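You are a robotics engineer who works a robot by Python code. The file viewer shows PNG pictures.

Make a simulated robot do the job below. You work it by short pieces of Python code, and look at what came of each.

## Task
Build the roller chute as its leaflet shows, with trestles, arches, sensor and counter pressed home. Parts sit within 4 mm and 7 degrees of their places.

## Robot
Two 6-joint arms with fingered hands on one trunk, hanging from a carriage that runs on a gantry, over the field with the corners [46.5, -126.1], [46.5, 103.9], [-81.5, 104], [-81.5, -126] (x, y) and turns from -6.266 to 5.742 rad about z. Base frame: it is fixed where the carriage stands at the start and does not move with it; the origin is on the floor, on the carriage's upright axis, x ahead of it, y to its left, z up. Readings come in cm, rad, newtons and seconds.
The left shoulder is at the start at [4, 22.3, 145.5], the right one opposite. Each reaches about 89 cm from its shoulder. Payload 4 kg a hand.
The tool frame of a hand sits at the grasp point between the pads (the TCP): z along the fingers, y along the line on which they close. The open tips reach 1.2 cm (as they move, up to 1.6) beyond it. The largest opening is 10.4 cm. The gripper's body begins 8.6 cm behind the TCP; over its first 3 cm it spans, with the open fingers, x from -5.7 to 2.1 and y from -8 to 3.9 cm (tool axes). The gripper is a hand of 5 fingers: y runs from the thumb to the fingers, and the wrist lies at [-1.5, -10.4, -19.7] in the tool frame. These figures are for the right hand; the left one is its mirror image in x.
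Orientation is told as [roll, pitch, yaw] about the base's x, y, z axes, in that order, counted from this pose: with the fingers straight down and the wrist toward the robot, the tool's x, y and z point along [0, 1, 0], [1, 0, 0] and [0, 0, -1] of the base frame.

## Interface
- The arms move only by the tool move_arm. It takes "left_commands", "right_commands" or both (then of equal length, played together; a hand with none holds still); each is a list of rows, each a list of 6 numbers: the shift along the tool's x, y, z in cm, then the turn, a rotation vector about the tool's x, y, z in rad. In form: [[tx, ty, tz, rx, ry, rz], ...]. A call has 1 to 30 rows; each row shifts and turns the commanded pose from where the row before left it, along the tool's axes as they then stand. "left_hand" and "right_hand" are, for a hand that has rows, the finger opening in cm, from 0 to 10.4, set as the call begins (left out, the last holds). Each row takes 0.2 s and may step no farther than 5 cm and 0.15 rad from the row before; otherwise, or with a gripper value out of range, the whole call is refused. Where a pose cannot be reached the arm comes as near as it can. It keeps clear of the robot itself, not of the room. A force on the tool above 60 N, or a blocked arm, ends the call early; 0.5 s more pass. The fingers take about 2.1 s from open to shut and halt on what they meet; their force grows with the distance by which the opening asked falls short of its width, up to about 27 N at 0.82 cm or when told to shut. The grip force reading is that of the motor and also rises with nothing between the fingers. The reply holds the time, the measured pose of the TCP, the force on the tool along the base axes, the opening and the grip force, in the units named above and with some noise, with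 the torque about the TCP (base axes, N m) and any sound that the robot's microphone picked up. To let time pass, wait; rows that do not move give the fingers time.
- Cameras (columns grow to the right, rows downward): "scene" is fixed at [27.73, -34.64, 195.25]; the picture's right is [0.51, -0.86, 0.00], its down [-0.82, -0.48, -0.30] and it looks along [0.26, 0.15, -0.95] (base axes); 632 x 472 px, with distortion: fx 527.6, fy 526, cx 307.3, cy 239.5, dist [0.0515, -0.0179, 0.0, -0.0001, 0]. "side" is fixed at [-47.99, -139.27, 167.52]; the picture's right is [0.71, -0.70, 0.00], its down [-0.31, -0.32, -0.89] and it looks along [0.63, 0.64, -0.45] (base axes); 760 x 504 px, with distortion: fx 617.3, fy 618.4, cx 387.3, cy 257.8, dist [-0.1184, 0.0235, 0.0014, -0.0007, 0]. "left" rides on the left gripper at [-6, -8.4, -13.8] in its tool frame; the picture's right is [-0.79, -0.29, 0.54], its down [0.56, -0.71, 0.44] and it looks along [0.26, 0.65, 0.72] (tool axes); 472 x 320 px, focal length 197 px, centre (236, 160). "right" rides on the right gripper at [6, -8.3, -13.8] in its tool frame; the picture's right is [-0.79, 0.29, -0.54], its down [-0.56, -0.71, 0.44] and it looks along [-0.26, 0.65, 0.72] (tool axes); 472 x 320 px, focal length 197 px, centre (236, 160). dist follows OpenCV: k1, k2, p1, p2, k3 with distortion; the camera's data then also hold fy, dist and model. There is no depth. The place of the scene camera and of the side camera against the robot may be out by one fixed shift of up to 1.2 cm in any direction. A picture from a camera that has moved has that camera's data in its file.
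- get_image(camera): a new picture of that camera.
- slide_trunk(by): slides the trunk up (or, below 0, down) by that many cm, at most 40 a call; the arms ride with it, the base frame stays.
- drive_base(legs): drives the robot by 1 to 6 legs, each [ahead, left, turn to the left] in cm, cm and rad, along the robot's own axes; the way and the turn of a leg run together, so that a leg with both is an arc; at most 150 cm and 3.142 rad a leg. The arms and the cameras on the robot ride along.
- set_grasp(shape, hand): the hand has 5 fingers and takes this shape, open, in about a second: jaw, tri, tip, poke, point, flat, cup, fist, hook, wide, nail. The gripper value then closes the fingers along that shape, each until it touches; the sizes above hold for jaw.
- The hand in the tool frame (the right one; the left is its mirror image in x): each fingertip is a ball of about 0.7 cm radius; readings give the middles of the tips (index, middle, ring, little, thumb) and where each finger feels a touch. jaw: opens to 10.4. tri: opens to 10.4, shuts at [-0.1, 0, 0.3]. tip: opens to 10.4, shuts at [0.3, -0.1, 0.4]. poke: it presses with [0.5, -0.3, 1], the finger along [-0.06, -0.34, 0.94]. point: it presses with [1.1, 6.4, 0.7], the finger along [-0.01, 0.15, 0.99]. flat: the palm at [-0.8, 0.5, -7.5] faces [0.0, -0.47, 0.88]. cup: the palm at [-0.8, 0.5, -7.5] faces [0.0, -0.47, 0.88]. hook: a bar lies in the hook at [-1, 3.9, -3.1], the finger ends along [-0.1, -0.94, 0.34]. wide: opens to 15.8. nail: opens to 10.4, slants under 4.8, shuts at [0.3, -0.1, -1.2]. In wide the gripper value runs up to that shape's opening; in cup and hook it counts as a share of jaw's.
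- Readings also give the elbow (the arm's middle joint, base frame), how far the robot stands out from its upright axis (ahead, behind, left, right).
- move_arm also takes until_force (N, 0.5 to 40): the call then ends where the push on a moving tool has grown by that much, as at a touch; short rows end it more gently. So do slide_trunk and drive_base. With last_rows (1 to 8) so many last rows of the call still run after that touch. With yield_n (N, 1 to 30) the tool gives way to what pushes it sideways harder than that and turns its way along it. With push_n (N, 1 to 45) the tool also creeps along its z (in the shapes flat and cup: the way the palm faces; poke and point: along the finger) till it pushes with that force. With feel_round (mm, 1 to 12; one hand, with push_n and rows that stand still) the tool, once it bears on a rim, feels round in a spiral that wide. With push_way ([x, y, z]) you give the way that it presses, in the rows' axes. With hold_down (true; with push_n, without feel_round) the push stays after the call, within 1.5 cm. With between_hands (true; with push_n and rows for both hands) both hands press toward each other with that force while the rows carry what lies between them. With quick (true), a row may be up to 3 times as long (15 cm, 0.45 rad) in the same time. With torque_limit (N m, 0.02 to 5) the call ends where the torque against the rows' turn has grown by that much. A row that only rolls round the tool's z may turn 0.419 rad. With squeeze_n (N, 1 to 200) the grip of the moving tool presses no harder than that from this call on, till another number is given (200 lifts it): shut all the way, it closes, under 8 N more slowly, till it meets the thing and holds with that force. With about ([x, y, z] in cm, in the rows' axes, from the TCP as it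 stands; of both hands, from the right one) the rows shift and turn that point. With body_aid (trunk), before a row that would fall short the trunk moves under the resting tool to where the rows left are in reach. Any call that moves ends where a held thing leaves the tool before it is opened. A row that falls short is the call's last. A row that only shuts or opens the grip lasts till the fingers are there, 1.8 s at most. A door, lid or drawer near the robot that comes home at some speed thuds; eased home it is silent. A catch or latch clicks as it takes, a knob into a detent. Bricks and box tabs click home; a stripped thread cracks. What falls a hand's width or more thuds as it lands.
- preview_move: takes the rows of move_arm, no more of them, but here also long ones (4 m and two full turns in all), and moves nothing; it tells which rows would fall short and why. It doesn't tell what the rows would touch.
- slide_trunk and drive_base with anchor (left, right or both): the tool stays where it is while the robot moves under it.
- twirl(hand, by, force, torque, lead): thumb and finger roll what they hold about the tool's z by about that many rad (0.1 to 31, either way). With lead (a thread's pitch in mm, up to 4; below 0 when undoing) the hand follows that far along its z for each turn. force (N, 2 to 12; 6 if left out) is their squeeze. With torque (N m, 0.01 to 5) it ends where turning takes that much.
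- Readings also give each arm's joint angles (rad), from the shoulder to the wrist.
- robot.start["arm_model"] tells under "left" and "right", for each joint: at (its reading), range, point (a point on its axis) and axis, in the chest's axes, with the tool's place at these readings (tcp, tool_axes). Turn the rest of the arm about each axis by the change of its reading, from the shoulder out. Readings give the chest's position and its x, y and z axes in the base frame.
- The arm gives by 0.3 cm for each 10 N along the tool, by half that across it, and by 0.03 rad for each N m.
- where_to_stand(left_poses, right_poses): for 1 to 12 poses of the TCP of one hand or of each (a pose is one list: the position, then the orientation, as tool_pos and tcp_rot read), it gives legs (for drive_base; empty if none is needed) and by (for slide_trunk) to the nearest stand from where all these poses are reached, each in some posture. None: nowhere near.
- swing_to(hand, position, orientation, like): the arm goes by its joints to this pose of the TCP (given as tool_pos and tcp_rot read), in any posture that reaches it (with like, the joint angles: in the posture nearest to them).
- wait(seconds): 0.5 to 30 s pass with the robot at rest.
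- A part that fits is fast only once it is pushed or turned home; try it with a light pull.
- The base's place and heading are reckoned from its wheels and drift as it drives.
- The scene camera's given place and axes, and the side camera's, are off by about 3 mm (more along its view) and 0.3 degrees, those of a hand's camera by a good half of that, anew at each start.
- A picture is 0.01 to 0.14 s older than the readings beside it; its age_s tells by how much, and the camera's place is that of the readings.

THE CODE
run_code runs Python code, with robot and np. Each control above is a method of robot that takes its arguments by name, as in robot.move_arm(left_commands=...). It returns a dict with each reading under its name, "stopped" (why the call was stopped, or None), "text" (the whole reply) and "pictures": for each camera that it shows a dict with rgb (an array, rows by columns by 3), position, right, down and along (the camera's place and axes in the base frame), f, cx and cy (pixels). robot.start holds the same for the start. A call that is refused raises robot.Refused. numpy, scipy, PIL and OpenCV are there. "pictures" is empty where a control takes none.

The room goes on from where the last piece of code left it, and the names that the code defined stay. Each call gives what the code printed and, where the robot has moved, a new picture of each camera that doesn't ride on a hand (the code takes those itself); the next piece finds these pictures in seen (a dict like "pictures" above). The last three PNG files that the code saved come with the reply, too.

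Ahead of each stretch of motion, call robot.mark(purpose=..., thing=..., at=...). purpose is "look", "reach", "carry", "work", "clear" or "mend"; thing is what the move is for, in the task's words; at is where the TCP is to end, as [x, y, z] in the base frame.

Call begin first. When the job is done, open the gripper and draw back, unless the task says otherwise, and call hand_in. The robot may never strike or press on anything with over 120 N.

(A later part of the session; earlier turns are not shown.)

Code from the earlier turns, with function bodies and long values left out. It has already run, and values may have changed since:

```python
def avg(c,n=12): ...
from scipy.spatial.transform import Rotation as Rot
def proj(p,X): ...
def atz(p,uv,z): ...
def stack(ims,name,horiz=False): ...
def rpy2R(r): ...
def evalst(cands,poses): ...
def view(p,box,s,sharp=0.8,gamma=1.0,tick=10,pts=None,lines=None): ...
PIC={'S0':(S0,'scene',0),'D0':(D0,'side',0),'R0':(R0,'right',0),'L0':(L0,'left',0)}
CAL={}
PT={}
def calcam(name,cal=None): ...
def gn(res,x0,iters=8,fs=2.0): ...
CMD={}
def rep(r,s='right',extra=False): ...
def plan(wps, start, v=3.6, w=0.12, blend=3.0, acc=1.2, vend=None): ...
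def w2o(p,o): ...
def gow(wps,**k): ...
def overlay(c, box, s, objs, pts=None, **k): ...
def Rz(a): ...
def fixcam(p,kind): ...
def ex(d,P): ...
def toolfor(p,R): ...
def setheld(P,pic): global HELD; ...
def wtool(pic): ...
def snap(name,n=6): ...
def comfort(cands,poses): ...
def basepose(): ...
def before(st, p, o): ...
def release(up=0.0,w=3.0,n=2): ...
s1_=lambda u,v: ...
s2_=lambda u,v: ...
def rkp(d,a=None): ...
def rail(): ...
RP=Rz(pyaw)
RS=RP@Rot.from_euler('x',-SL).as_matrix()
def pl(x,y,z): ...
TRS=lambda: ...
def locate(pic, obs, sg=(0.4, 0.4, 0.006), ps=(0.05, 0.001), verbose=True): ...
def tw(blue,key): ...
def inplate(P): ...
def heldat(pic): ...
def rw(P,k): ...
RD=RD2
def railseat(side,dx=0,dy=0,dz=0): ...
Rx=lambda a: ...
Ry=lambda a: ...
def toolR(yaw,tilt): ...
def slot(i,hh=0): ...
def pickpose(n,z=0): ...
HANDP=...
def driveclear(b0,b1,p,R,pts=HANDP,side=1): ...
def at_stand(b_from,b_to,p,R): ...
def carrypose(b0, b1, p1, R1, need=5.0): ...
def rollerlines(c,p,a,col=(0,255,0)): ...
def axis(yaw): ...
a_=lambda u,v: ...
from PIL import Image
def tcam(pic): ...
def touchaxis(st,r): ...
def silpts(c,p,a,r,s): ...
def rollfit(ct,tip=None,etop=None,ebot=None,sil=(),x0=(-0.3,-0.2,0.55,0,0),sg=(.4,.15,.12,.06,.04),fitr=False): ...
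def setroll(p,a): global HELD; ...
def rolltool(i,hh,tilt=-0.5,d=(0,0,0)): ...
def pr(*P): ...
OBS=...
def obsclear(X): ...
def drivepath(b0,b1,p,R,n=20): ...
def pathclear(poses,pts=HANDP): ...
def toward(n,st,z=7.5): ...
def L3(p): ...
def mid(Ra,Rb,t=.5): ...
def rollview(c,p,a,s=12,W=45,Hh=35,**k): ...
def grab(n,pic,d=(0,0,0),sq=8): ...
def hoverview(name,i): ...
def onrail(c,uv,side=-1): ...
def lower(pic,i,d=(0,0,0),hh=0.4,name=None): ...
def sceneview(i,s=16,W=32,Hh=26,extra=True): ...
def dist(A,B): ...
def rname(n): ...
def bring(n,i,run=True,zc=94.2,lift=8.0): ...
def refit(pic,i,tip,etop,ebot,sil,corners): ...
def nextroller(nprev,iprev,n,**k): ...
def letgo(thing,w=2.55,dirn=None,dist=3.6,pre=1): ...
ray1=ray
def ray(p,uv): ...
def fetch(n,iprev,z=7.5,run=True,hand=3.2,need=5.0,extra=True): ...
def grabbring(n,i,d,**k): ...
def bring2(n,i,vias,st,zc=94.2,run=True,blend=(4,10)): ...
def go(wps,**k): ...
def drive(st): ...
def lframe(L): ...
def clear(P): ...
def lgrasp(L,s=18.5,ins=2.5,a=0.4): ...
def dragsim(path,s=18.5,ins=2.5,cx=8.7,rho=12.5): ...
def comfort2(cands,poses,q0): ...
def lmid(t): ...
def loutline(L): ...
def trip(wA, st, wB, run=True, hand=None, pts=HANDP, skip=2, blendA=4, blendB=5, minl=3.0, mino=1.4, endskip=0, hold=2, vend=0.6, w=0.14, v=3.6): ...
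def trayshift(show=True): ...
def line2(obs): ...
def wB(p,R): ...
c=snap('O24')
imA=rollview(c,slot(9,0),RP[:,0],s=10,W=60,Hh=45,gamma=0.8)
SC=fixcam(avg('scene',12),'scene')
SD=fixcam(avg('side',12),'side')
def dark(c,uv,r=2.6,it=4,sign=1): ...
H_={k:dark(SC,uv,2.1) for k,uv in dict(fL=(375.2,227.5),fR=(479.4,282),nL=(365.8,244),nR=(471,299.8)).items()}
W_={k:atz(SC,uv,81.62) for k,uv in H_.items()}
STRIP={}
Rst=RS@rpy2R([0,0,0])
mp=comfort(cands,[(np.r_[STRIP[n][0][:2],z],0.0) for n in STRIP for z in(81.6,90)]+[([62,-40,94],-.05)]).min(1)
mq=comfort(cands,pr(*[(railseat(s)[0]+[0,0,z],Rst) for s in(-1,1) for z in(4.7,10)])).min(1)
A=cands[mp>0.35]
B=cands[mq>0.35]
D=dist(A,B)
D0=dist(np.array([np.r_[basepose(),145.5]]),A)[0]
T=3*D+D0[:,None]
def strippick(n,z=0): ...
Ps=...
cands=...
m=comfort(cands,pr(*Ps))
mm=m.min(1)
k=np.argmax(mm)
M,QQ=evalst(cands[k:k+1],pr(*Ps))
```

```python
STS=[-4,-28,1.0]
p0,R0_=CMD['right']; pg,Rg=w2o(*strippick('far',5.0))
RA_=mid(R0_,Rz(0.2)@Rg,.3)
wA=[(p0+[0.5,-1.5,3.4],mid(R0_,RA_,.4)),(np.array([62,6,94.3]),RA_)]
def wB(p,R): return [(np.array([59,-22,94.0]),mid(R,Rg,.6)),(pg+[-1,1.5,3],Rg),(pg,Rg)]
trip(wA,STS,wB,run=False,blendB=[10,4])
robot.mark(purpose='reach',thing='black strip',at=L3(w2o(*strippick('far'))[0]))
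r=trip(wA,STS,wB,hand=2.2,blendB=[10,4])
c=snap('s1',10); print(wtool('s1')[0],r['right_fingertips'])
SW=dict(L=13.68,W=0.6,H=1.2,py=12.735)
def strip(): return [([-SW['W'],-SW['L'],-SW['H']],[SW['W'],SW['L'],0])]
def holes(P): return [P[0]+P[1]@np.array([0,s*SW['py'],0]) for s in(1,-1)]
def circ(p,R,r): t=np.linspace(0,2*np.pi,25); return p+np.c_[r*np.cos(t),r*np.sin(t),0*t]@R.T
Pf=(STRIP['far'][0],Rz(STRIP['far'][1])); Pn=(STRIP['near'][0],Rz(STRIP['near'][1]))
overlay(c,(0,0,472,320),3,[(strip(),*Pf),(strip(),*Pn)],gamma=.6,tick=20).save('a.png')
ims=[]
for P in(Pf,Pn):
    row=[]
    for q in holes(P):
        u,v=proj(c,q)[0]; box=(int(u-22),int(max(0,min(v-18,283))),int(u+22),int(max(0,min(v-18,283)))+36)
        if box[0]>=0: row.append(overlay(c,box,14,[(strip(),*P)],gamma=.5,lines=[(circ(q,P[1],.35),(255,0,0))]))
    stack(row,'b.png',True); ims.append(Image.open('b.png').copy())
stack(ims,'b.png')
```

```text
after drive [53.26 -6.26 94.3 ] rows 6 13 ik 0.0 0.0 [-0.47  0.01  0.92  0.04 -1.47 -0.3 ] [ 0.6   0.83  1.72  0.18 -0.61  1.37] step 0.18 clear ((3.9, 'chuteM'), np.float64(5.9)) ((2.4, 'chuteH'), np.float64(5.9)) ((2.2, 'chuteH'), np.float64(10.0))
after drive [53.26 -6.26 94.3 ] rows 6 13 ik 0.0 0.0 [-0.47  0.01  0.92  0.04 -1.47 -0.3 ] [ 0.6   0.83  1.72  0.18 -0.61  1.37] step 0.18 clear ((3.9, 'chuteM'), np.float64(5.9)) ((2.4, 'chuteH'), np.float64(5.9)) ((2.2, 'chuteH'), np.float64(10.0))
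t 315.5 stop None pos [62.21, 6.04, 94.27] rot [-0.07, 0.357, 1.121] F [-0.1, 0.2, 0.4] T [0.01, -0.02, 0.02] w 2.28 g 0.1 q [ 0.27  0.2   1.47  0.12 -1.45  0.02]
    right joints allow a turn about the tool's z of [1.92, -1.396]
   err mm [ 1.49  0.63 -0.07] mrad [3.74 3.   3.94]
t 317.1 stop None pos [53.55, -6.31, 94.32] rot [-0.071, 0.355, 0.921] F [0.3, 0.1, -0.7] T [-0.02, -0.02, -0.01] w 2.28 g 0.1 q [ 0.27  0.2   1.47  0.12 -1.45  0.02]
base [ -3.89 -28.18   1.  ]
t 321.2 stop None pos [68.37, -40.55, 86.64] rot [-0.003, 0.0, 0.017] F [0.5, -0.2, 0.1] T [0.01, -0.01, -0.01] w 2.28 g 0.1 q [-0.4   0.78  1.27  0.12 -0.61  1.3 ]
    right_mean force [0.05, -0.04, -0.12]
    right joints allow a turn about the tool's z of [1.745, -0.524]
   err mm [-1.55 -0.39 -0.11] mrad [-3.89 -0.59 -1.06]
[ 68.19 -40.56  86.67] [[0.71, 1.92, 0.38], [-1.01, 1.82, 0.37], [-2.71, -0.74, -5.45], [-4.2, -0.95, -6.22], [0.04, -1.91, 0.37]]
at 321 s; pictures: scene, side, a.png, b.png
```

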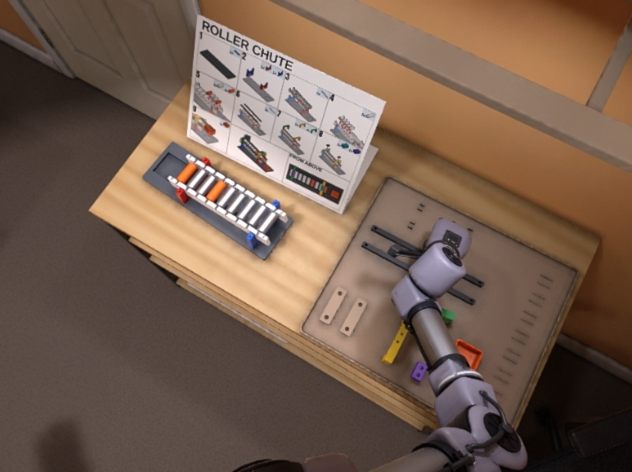

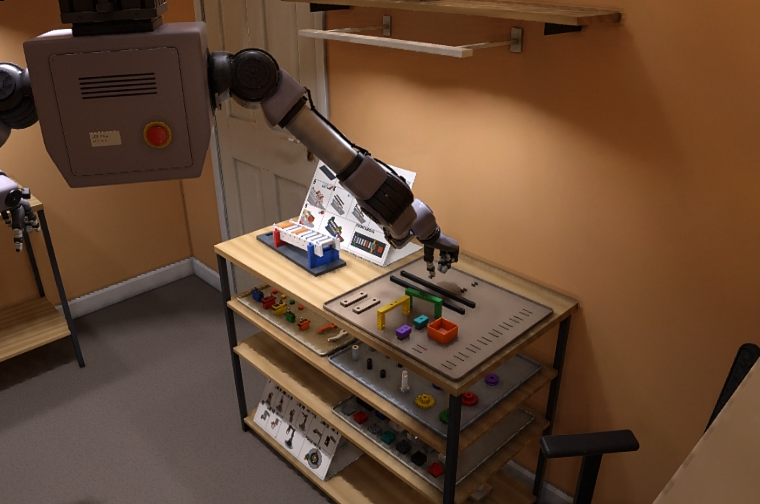

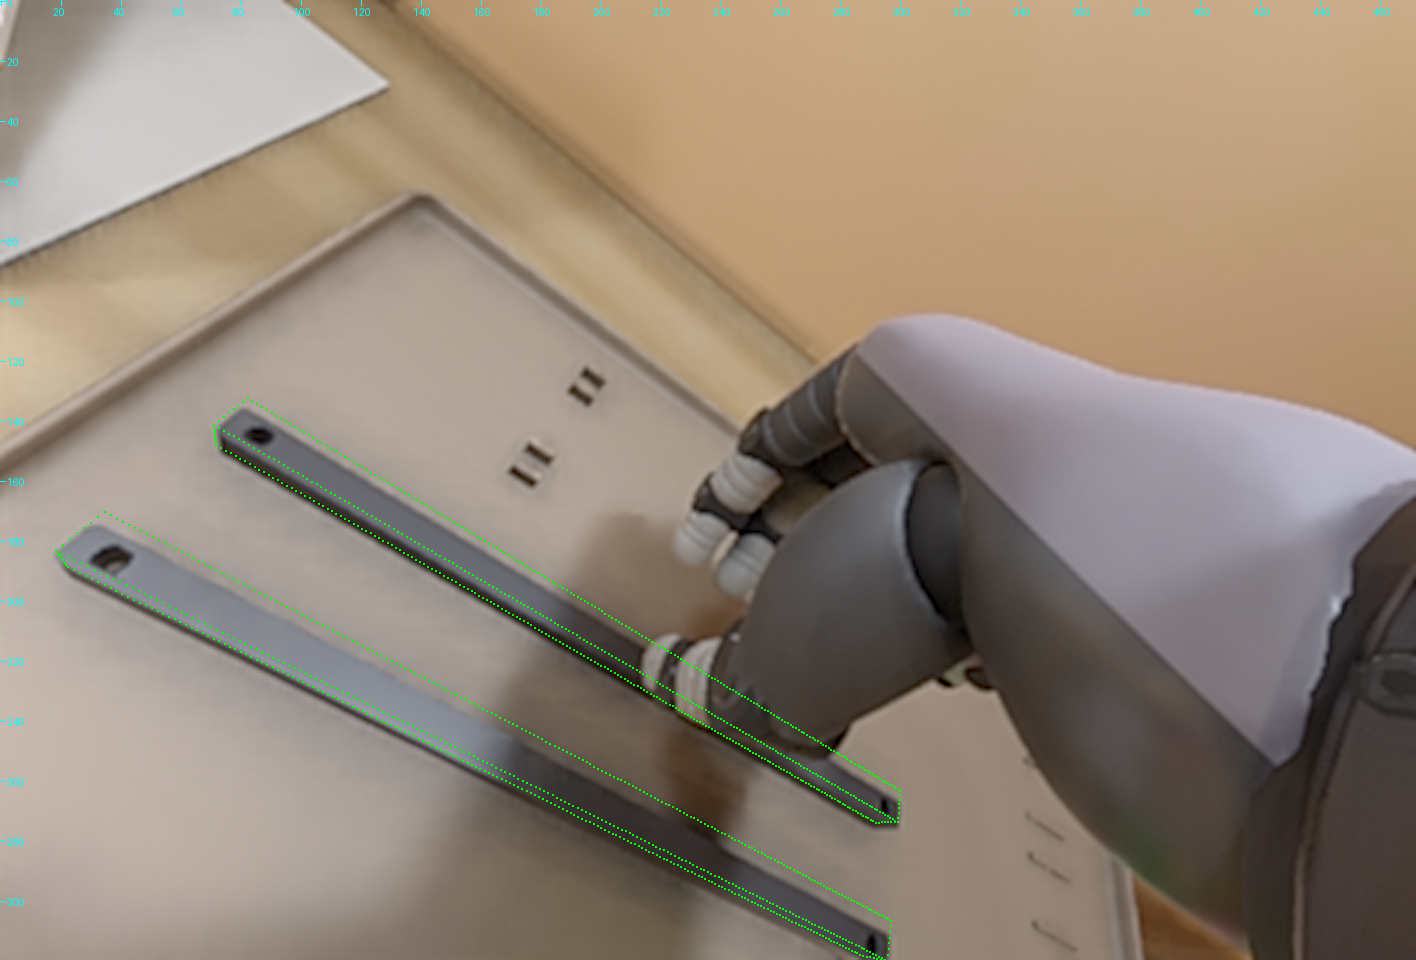

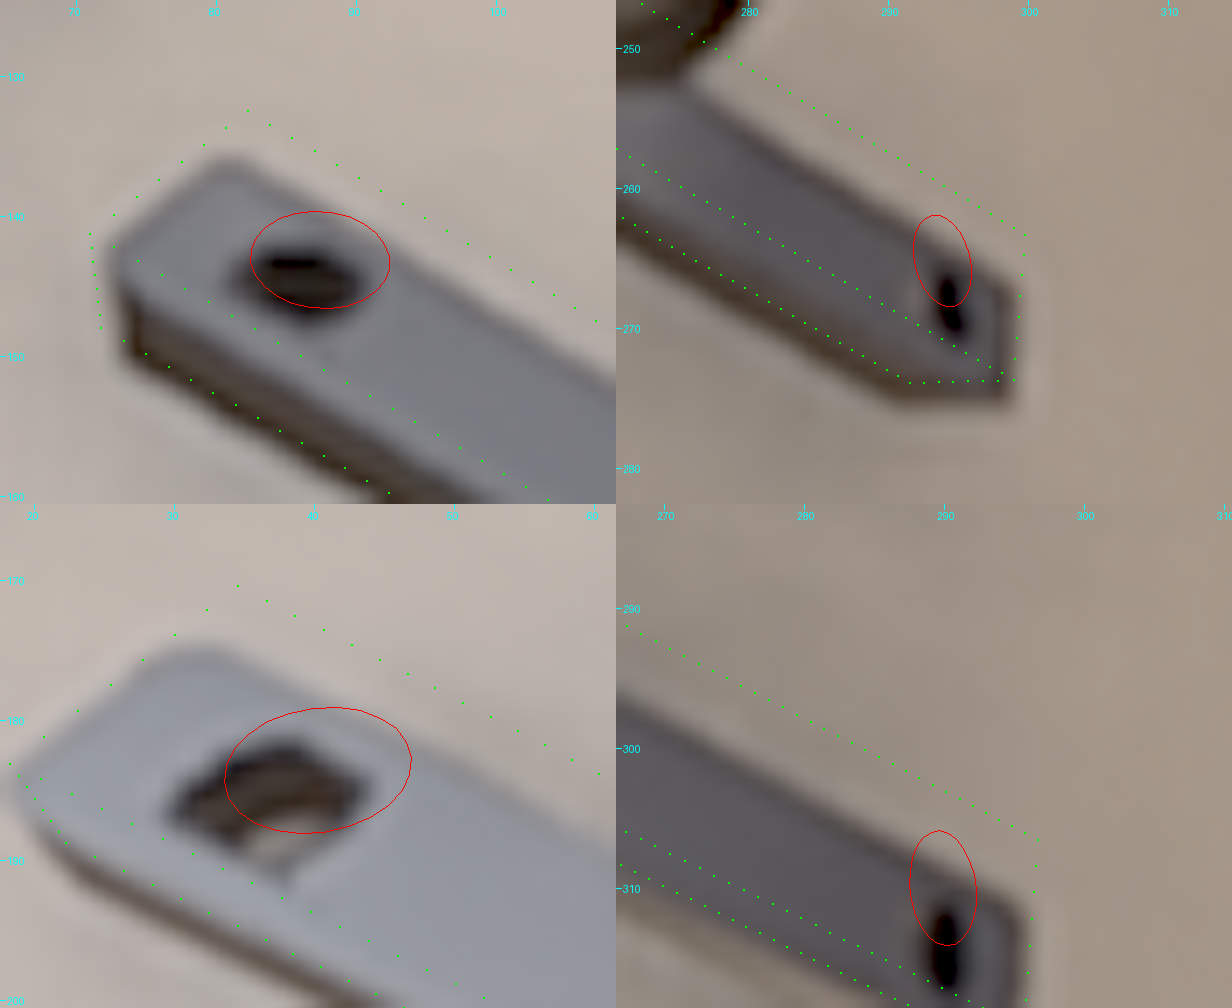

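```python
def edgepts(c,A,B,n=8,rng=2.5,pol=0,t0=0.,t1=1.):
    # strongest step across the projected segment, at n places; pol: +1 brighter on the right-hand side of A->B (picture), -1 darker
    from scipy.ndimage import map_coordinates
    g=(c['f32'].mean(2)/255)**1.0; out=[]; ts=np.linspace(t0,t1,n); X=A+ts[:,None]*(B-A); U=proj(c,X); T=proj(c,X+0.01*(B-A)/np.linalg.norm(B-A))-U; T/=np.linalg.norm(T,axis=1)[:,None]; N=np.c_[-T[:,1],T[:,0]]
    s=np.arange(-rng-1,rng+1.01,.125)
    for t,u,tt,nn in zip(ts,U,T,N):
        if not(4<u[0]<g.shape[1]-5 and 4<u[1]<g.shape[0]-5): continue
        P=u+s[:,None,None]*nn+np.array([-1.2,-.4,.4,1.2])[None,:,None]*tt; pr_=map_coordinates(g,[P[...,1],P[...,0]],order=3,mode='nearest',prefilter=False).mean(1)
        d=(pr_[8:]-pr_[:-8]); sc=s[4:-4]; dd=np.abs(d) if pol==0 else pol*d; k=dd.argmax()
        if 0<k<len(dd)-1 and dd[k]>0.02:
            w=np.clip(dd[max(0,k-6):k+7]-.6*dd[k],0,None); out.append((t,u+nn*(w@sc[max(0,k-6):k+7])/w.sum(),nn))
    return out
hh_={'fL':(85.8,144.8),'fR':(294.4,268.5),'nL':(37.2,186),'nR':(290,314.5)}
p_,kind,ep=PIC['s1']; e0=CAL['ep%d'%ep].copy()
E=[('ft',(84,137.3)),('ft',(105,149.7)),('ft',(277,253)),('ft',(297,265.5)),('nt',(75,145.3)),('nt',(95,156.5)),('nb',(74,150.5)),('nb',(92,160.3)),('nb',(271,264.3)),('nb',(290.5,275.5))]
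def cal_(x): cc=dict(CAL); cc['ep%d'%ep]=e0+x[:3]*[.4,.4,.006]; cc['pics1']=x[3:9]*([.05]*3+[.001]*3); return cc
def res(x):
    cam=calcam('s1',cal_(x)); z=81.5+.2*x[9]; W=.55+.1*x[10]; o=[x]; Hs={k:atz(SC,H_[k],z) for k in H_}
    for k in hh_: o.append((proj(cam,Hs[k])[0]-hh_[k])/0.6)
    a=Hs['fL']-Hs['fR']; a/=np.linalg.norm(a); nx=np.array([a[1],-a[0],0])
    for k,uv in E:
        q=Hs['fL']+nx*(W if k=='ft' else -W); q[2]=z if k!='nb' else 80.38+.06*x[11]; n=np.cross(ray1(cam,uv),a); n/=np.linalg.norm(n); o.append([((q-cam['position'])@n)/0.05])
    return np.concatenate(o)
r_=gn(res,np.zeros(12)); print(r_.x,res(r_.x)[12:].round(1)); CAL.update(cal_(r_.x)); zt=81.5+.2*r_.x[9]; SW['W']=.55+.1*r_.x[10]; SW['H']=zt-80.38-.06*r_.x[11]; print(CAL['ep%d'%ep],zt,SW)
W_={k:atz(SC,uv,zt) for k,uv in H_.items()}
for n,(a,b) in dict(far=('fL','fR'),near=('nL','nR')).items():
    d=W_[a]-W_[b]; STRIP[n]=((W_[a]+W_[b])/2,np.arctan2(-d[0],d[1])); print(n,STRIP[n],np.linalg.norm(d))
c=calcam('s1'); Pf=(STRIP['far'][0],Rz(STRIP['far'][1])); Pn=(STRIP['near'][0],Rz(STRIP['near'][1]))
def sq(p,R,r): return p+np.array([[r,r,0],[r,-r,0],[-r,-r,0],[-r,r,0],[r,r,0]])@R.T
ims=[]
for P in(Pf,Pn):
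    row=[]
    for q in holes(P):
        u,v=proj(c,q)[0]; box=(int(u-22),int(max(0,min(v-18,283))),int(u+22),int(max(0,min(v-18,283)))+36)
        if box[0]>=0: row.append(overlay(c,box,14,[(strip(),*P)],gamma=.5,lines=[(sq(q,P[1],.3),(255,0,0))]))
    stack(row,'b.png',True); ims.append(Image.open('b.png').copy())
stack(ims,'b.png'); print(wtool('s1')[0])
```

```text
[ 0.34 -0.04  0.8  -0.38  0.28  0.56  0.03  0.2   0.04  0.63 -0.47  0.56] [ 0.3  0.  -0.5 -0.3  0.2 -0.5  0.3 -0.6  0.1 -0.2 -0.8  0.1  0.5 -0.2 -0.3 -1.1  0.  -0. ]
[ 0.16 -0.07  0.  ] 81.62532197645059 {'L': 13.68, 'W': np.float64(0.5028614307430759), 'H': np.float64(1.2118086211055223), 'py': 12.735}
far (array([ 68.26, -40.62,  81.63]), np.float64(0.01496928739775721)) 25.4663663739049
near (array([ 63.75, -40.73,  81.63]), np.float64(0.014119310283278355)) 25.519047773905033
[ 68.47 -40.51  86.63]
at 321 s; pictures: b.png
```

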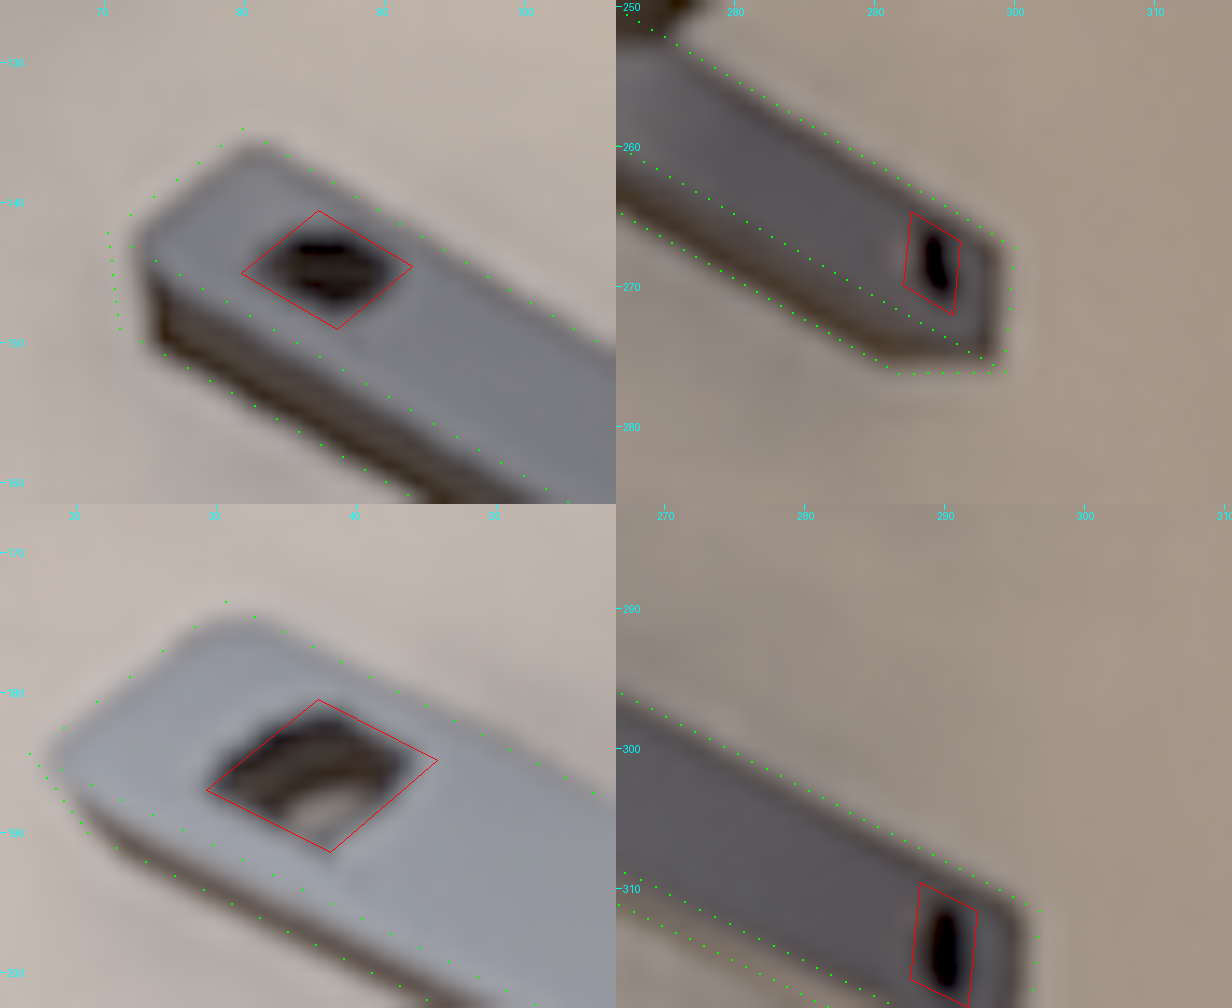

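```python
SW['L']=13.56; SW['W']=0.49; SW['H']=1.21
def stripseat(side,g=0,d=(0,0,0)):   # top centre of the strip, g above its seat
    P=railseat(side); return P[0]+RS@(np.array([0.03*side,0,RD['H']+SW['H']+g])+np.array(d,float)),RS
SP=np.r_[HANDP[[0,3,4,5,6,7,8,9,10,11,12,13]],[[x,0,1.3] for x in np.linspace(-13.6,13.6,9)]]
CMD['right']=w2o(*wtool('s1'))
r=gow([strippick('far')],v=2.2,acc=0.8,vend=0.4)
r=robot.move_arm(right_commands=[[0]*6],right_hand=0.0,squeeze_n=10); rep(r); assert 0.3<r['right_width']<1.2
c=snap('s2',8); setheld(Pf,'s2'); print(HELD[0],Rot.from_matrix(HELD[1]).as_euler('xyz'))
p0,R0_=CMD['right']; P1=w2o(*toolfor(*stripseat(1,2.6)))
wps=[(p0+[-0.5,0,7],R0_),(np.array([63,-32,95.0]),mid(R0_,P1[1],.3)),(np.array([P1[0][0],-8,95.6]),P1[1]),(P1[0]+[0,-0.3,2],P1[1]),P1]
P=plan(wps,CMD['right']); print([(pathclear([q],SP)[0][0],float(pathclear([q],SP)[1])) for q in P]); go(wps,dry=True)
def endviews(c,P,s=14,gamma=.5,extra=[],W=24,Hh=20):
    row=[]
    for q in holes(P):
        u,v=proj(c,q)[0]; box=(int(u-W),int(v-Hh+4),int(u+W),int(v+Hh+4)); row.append(overlay(c,box,s,[(strip(),*P)]+extra,gamma=gamma,lines=[(sq(q,P[1],.28),(255,0,0))]))
    stack(row,'t.png',True); return Image.open('t.png').copy()
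endviews(c,Pf).save('a.png')
```

```text
t 322.7 stop None pos [68.18, -40.56, 81.71] rot [0.004, 0.006, 0.012] F [0.6, -0.5, 0.8] T [-0.01, -0.01, -0.03] w 2.28 g 0.0 q [-0.24  0.65  1.03  0.06 -0.49  1.2 ]
    right joints allow a turn about the tool's z of [1.396, -0.349]
   err mm [0.66 0.03 1.3 ] mrad [ 4.62  3.98 -1.71]
t 324.0 stop None pos [68.18, -40.57, 81.71] rot [0.004, 0.006, 0.012] F [-0.7, 0.7, 0.7] T [-0.01, -0.01, 0.03] w 0.67 g 10.1 q [-0.24  0.65  1.03  0.06 -0.49  1.2 ]
    right_mean force [0.02, -0.22, 0.45]
    right_touch [[0.62, 0.56, 0.38], [-0.97, 0.51, 0.35], None, None, [-0.05, -0.62, 0.34]]
    right joints allow a turn about the tool's z of [1.396, -0.349]
[-0.09 -0.14  0.19] [3.14 0.   1.57]
[(4.3, 7.6), (5.1, 7.8), (7.4, 7.9), (8.1, 7.4), (8.0, 7.9), (8.6, 9.4), (6.0, 10.2), (3.4, 10.5), (2.6, 10.0), (2.5, 10.4), (2.4, 10.8), (2.6, 11.2), (2.8, 11.5), (2.9, 11.5), (2.9, 11.2), (2.8, 10.9), (1.8, 10.4), (0.7, 9.8)]
rows 18 ikerr 0.0 qmin [-0.5  -0.01  0.71 -0.68 -1.38  1.05] qmax [ 0.61  0.85  1.74  0.11 -0.53  1.44] maxstep 0.17306489490299182
every row is in reach
right fingertips at the last pose, as now bent (base frame): [[60.3, 4.0, 92.0], [60.2, 2.4, 92.1], [58.3, 1.5, 98.4], [57.9, 0.0, 99.2], [58.0, 3.6, 92.2]]
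at 324 s; pictures: scene, side, t.png, a.png
```

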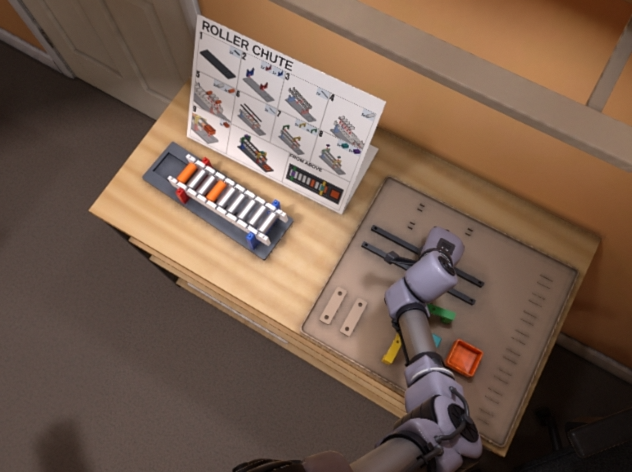

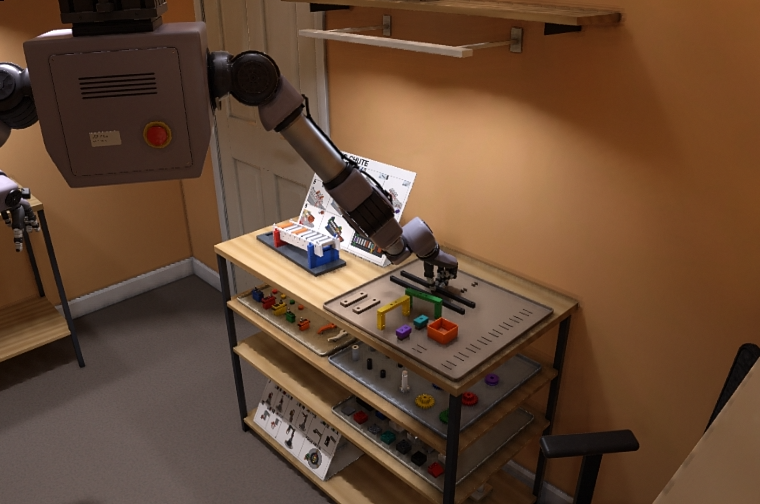

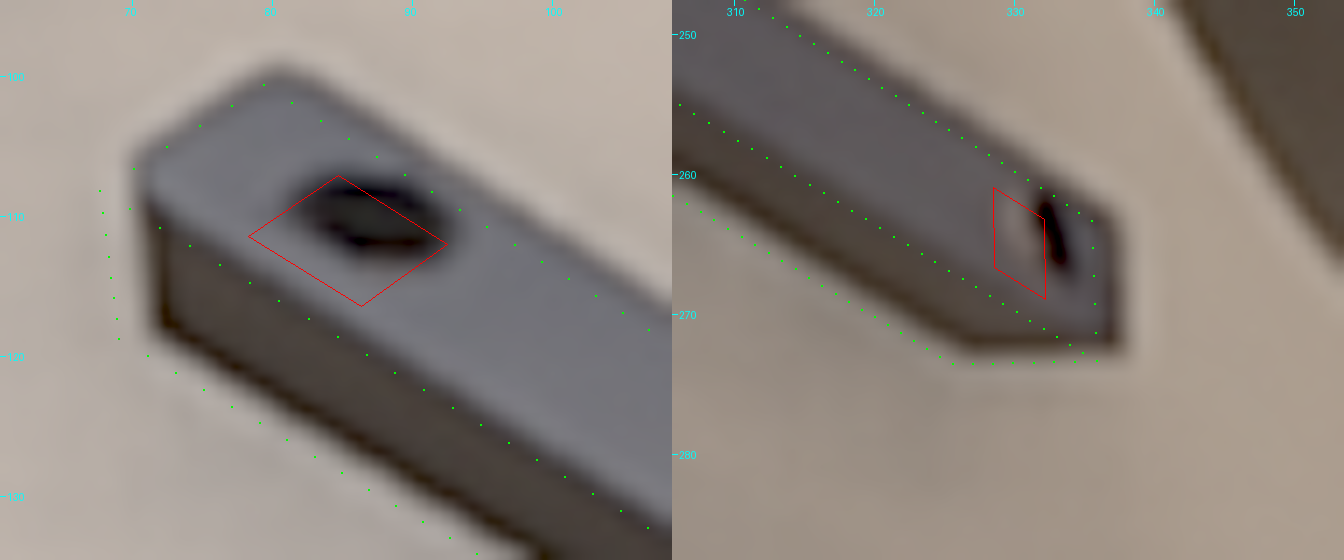

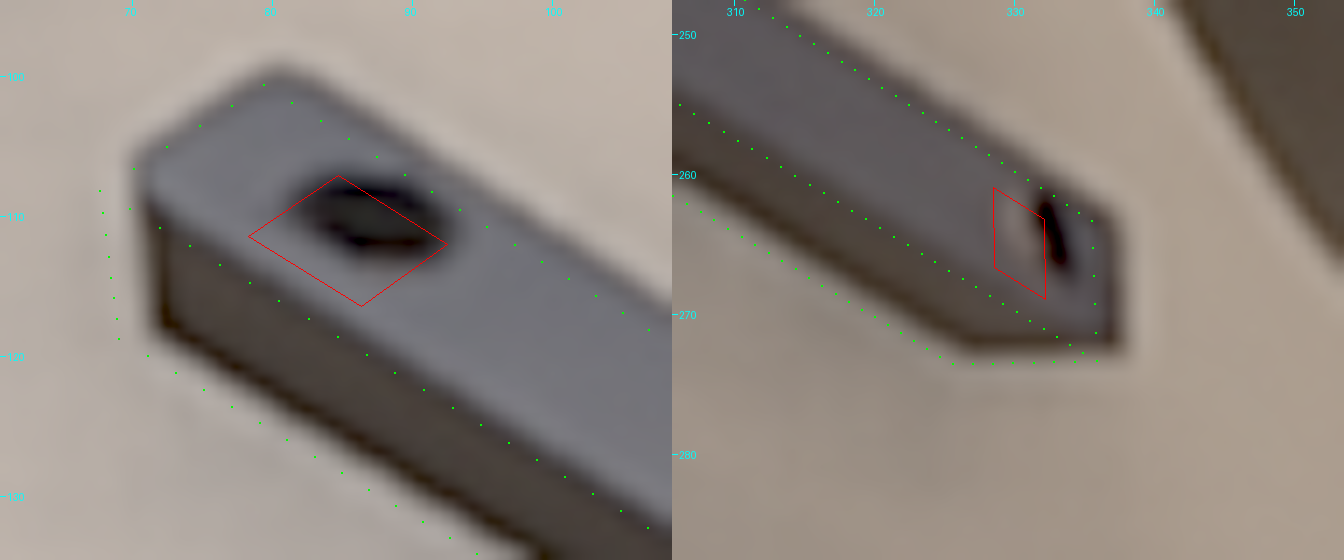

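```python
def stripsegs(D):
    L,W,H=D['L'],D['W'],D['H']; V=lambda *a:np.array(a,float); S=[]
    for y0,y1,n in((L-.4,3.2,12),(-8.2,-L+.4,6)):
        S+=[('ft',V(W,y0,0),V(W,y1,0),n),('nt',V(-W,y0,0),V(-W,y1,0),n//2),('nb',V(-W,y0,-H),V(-W,y1,-H),n)]
    S+=[('eL',V(-W+.2,L,0),V(W-.25,L,0),4),('vL',V(-W,L,-.3),V(-W,L,-H+.3),3),('eR',V(-W+.2,-L,0),V(W-.25,-L,0),4),('vR',V(-W,-L,-.3),V(-W,-L,-H+.3),3)]
    return S
def posed(P0,x): return P0[0]+P0[1]@x[:3],P0[1]@Rot.from_rotvec(x[3:6]).as_matrix()
def edgefit(cams,segf,P0,sg,D=None,dsg={},extra=None,rngs=(3.5,2.5,1.5),verbose=True,skip=()):
    # cams: [(camera, sigma px, segment function or None)]; pose offset in the part's own axes
    ks=list(dsg); s=np.r_[sg,[dsg[k] for k in ks]]; x=np.zeros(len(s))
    def unp(x):
        v=x*s; d=dict(D); d.update({k:D[k]+v[6+i] for i,k in enumerate(ks)}); return posed(P0,v),d
    for rng in rngs:
        P,d=unp(x); obs=[]
        for ci,(c_,sp,sf) in enumerate(cams):
            for j,sgm in enumerate((sf or segf)(d)):
                nm,A,B,n=sgm[:4]
                if nm in skip: continue
                for t,uv,nn in edgepts(c_,P[0]+P[1]@A,P[0]+P[1]@B,n,rng if sp<.45 or rng<2 else 1.8,pol=sgm[4] if len(sgm)>4 else 0): obs.append((ci,j,t,uv,nn,nm))
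        def res(x):
            P,d=unp(x); o=[x]
            for ci,(c_,sp,sf) in enumerate(cams):
                S=(sf or segf)(d); O=[q for q in obs if q[0]==ci]
                if not O: continue
                X=np.array([S[q[1]][1]+q[2]*(S[q[1]][2]-S[q[1]][1]) for q in O])@P[1].T+P[0]
                o.append(((proj(c_,X)-[q[3] for q in O])*[q[4] for q in O]).sum(1)/sp)
            if extra: o.append(np.atleast_1d(extra(P,d)))
            return np.concatenate(o)
        r=gn(res,x,fs=1.5); x=r.x
    P,d=unp(x); e=res(x)[len(x):]
    if verbose:
        out={}
        for q,v in zip(obs,e): out.setdefault((q[0],q[5]),[]).append(v*cams[q[0]][1])
        print(' '.join('%d%s:%d %.2f/%.2f'%(k[0],k[1],len(v),np.mean(v),np.std(v)) for k,v in out.items()))
        C=np.linalg.inv(r.jac.T@r.jac); print('offset',np.round(x[:6]*s[:6],3).tolist(),'sd',np.round(np.sqrt(np.diag(C))[:6]*s[:6],3).tolist(),{k:round(float(d[k]),3) for k in ks})
    return P,d
P,d=edgefit([(c,0.35,None)],stripsegs,Pf,[.15,.15,.15,.004,.01,.01],SW,dict(L=.1,W=.05,H=.1))
SW.update(d); setheld(P,'s2'); print(HELD[0],Rot.from_matrix(HELD[1]).as_euler('xyz').round(4).tolist())
endviews(c,P).save('a.png')
```

```text
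0ft:18 -0.00/0.07 0nt:9 -0.33/0.38 0nb:18 -0.01/0.06 0eL:4 0.31/0.05 0vL:3 0.81/0.13 0eR:4 -0.11/0.08 0vR:3 -0.26/0.11
offset [0.059, -0.058, 0.186, -0.0, -0.042, -0.001] sd [0.05, 0.053, 0.084, 0.004, 0.012, 0.002] {'L': 13.585, 'W': 0.521, 'H': 1.347}
[-0.15 -0.08  0.01] [3.1369, 0.0456, 1.5694]
at 324 s; pictures: t.png, a.png
```

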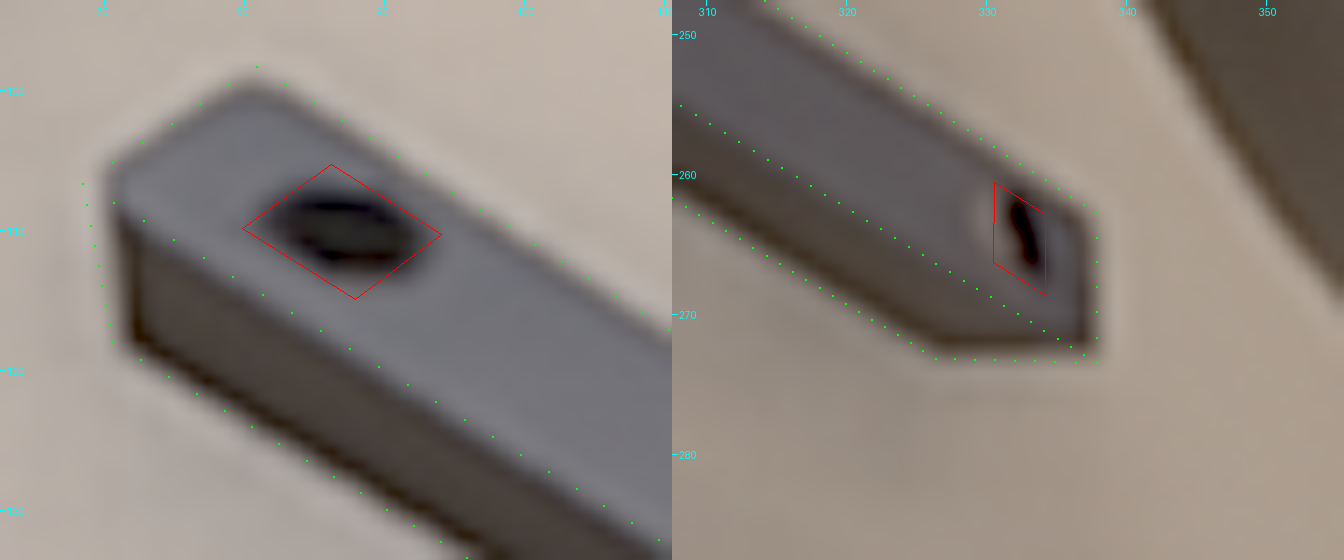

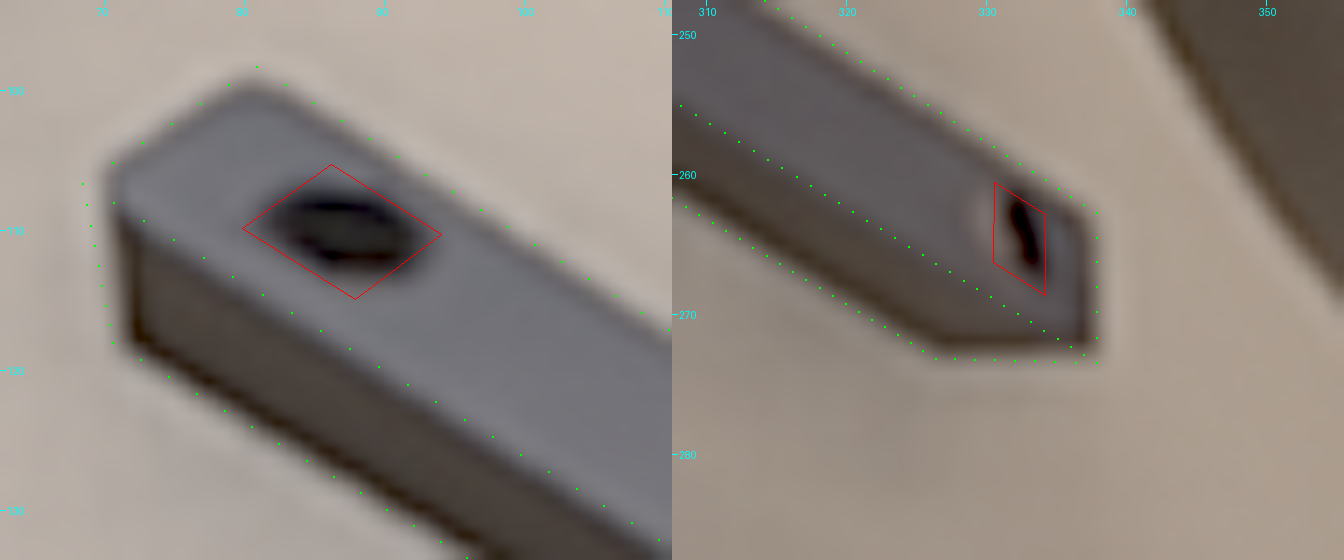

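```python
rows_=[];b_=[]
for cam,P in((calcam('s1'),Pf),(calcam('s1'),Pn),(c,(Pf[0]+[0,0,.17],Pf[1]))):
    E=np.array(cam['position']); a=P[1][:,1]; res_={}
    for nm,A,B,n in stripsegs(SW)[:3]:
        pts=edgepts(cam,P[0]+P[1]@A,P[0]+P[1]@B,10,2.5,t0=0.05,t1=.7); v=[]
        for t,uv,nn in pts:
            d=P[1].T@ray1(cam,uv); e=P[1].T@(E-P[0]); v.append((e[0]-e[2]*d[0]/d[2],-d[0]/d[2]))   # x where the ray cuts the top plane, slope
        res_[nm]=np.median(v,0)
    print({k:v.round(3).tolist() for k,v in res_.items()},'silhouette',(res_['ft'][0]-res_['nb'][0]).round(3),'slope',res_['nb'][1].round(3))
    rows_.append([2,res_['nb'][1]]); b_.append(res_['ft'][0]-res_['nb'][0])
print(np.linalg.lstsq(np.array(rows_),np.array(b_),rcond=None)[:2])
```

```text
{'ft': [0.537, 0.463], 'nt': [-0.576, 0.404], 'nb': [-0.989, 0.382]} silhouette 1.526 slope 0.382
{'ft': [0.548, 0.225], 'nt': [-0.576, 0.165], 'nb': [-0.747, 0.156]} silhouette 1.295 slope 0.156
{'ft': [0.612, 0.629], 'nt': [-0.482, 0.551], 'nb': [-1.088, 0.507]} silhouette 1.701 slope 0.507
(array([0.56, 1.14]), array([0.]))
at 324 s; pictures: none, as the robot has not moved
```

```python
SW.update(W=0.56,H=1.14,L=13.6)
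def touchy(pic,sig=0.04):
    T=PIC[pic][0]['st']['right_touch']; y=(0.6*T[0][1]+0.4*T[1][1]+T[4][1])/2; tp,tR=wtool(pic)
    return lambda P,d:((tR.T@(P[0]-tp))[1]-y)/sig
P,d=edgefit([(c,0.35,None)],stripsegs,Pf,[.15,.15,.15,.004,.01,.01],SW,dict(L=.1),extra=touchy('s2'))
SW.update(d); setheld(P,'s2'); print(HELD[0],Rot.from_matrix(HELD[1]).as_euler('xyz').round(4).tolist())
endviews(c,P).save('b.png')
SCe=fixcam(avg('scene',16),'scene')    # the chute with bare pins
p0,R0_=CMD['right']; P1=w2o(*toolfor(*stripseat(1,2.6)))
robot.mark(purpose='carry',thing='black strip',at=L3(w2o(*toolfor(*stripseat(1,0)))[0]))
wps=[(p0+[-0.5,0,7],R0_),(np.array([63,-32,95.0]),mid(R0_,P1[1],.3)),(np.array([P1[0][0],-8,95.6]),P1[1]),(P1[0]+[0,-0.3,2],P1[1]),P1]
r=go(wps,vend=0.5,hold=3,acc=0.9); print(r['right_touch'])
c=snap('s3',12); SC=fixcam(avg('scene',16),'scene'); P=heldat('s3')
far=railseat(1); ex=[(rail(),*far)]
stack([endviews(c,P,extra=ex,s=11,W=30,Hh=26),endviews(SC,P,extra=ex,s=22,W=15,Hh=13,gamma=.8)],'a.png')
```

```text
0ft:18 -0.11/0.07 0nt:9 0.02/0.36 0nb:18 -0.12/0.06 0eL:4 0.43/0.11 0vL:3 1.55/0.02 0eR:4 -0.28/0.02 0vR:3 -0.89/0.01
offset [0.1, -0.081, 0.102, -0.001, 0.009, -0.001] sd [0.027, 0.05, 0.047, 0.003, 0.008, 0.002] {'L': 13.644}
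[-0.17 -0.04  0.09] [3.1367, -0.0049, 1.5695]
t 328.5 stop None pos [59.0, 3.39, 92.36] rot [-0.092, -0.006, -0.07] F [0.0, -0.4, -0.3] T [-0.02, 0.0, 0.02] w 0.58 g 9.4 q [ 0.59 -0.01  0.73 -0.68 -1.15  1.28]
    right_mean force [0.23, 0.02, -0.33]
    right_touch [[0.59, 0.51, 0.4], [-0.99, 0.55, 0.39], None, None, [-0.13, -0.58, 0.35]]
    right joints allow a turn about the tool's z of [0.349, -1.92]
   err mm [-0.37 -1.03  2.21] mrad [ 4.16 -1.34  0.28]
[[0.59, 0.51, 0.4], [-0.99, 0.55, 0.39], None, None, [-0.13, -0.58, 0.35]]
at 329 s; pictures: scene, side, b.png, t.png, a.png
```

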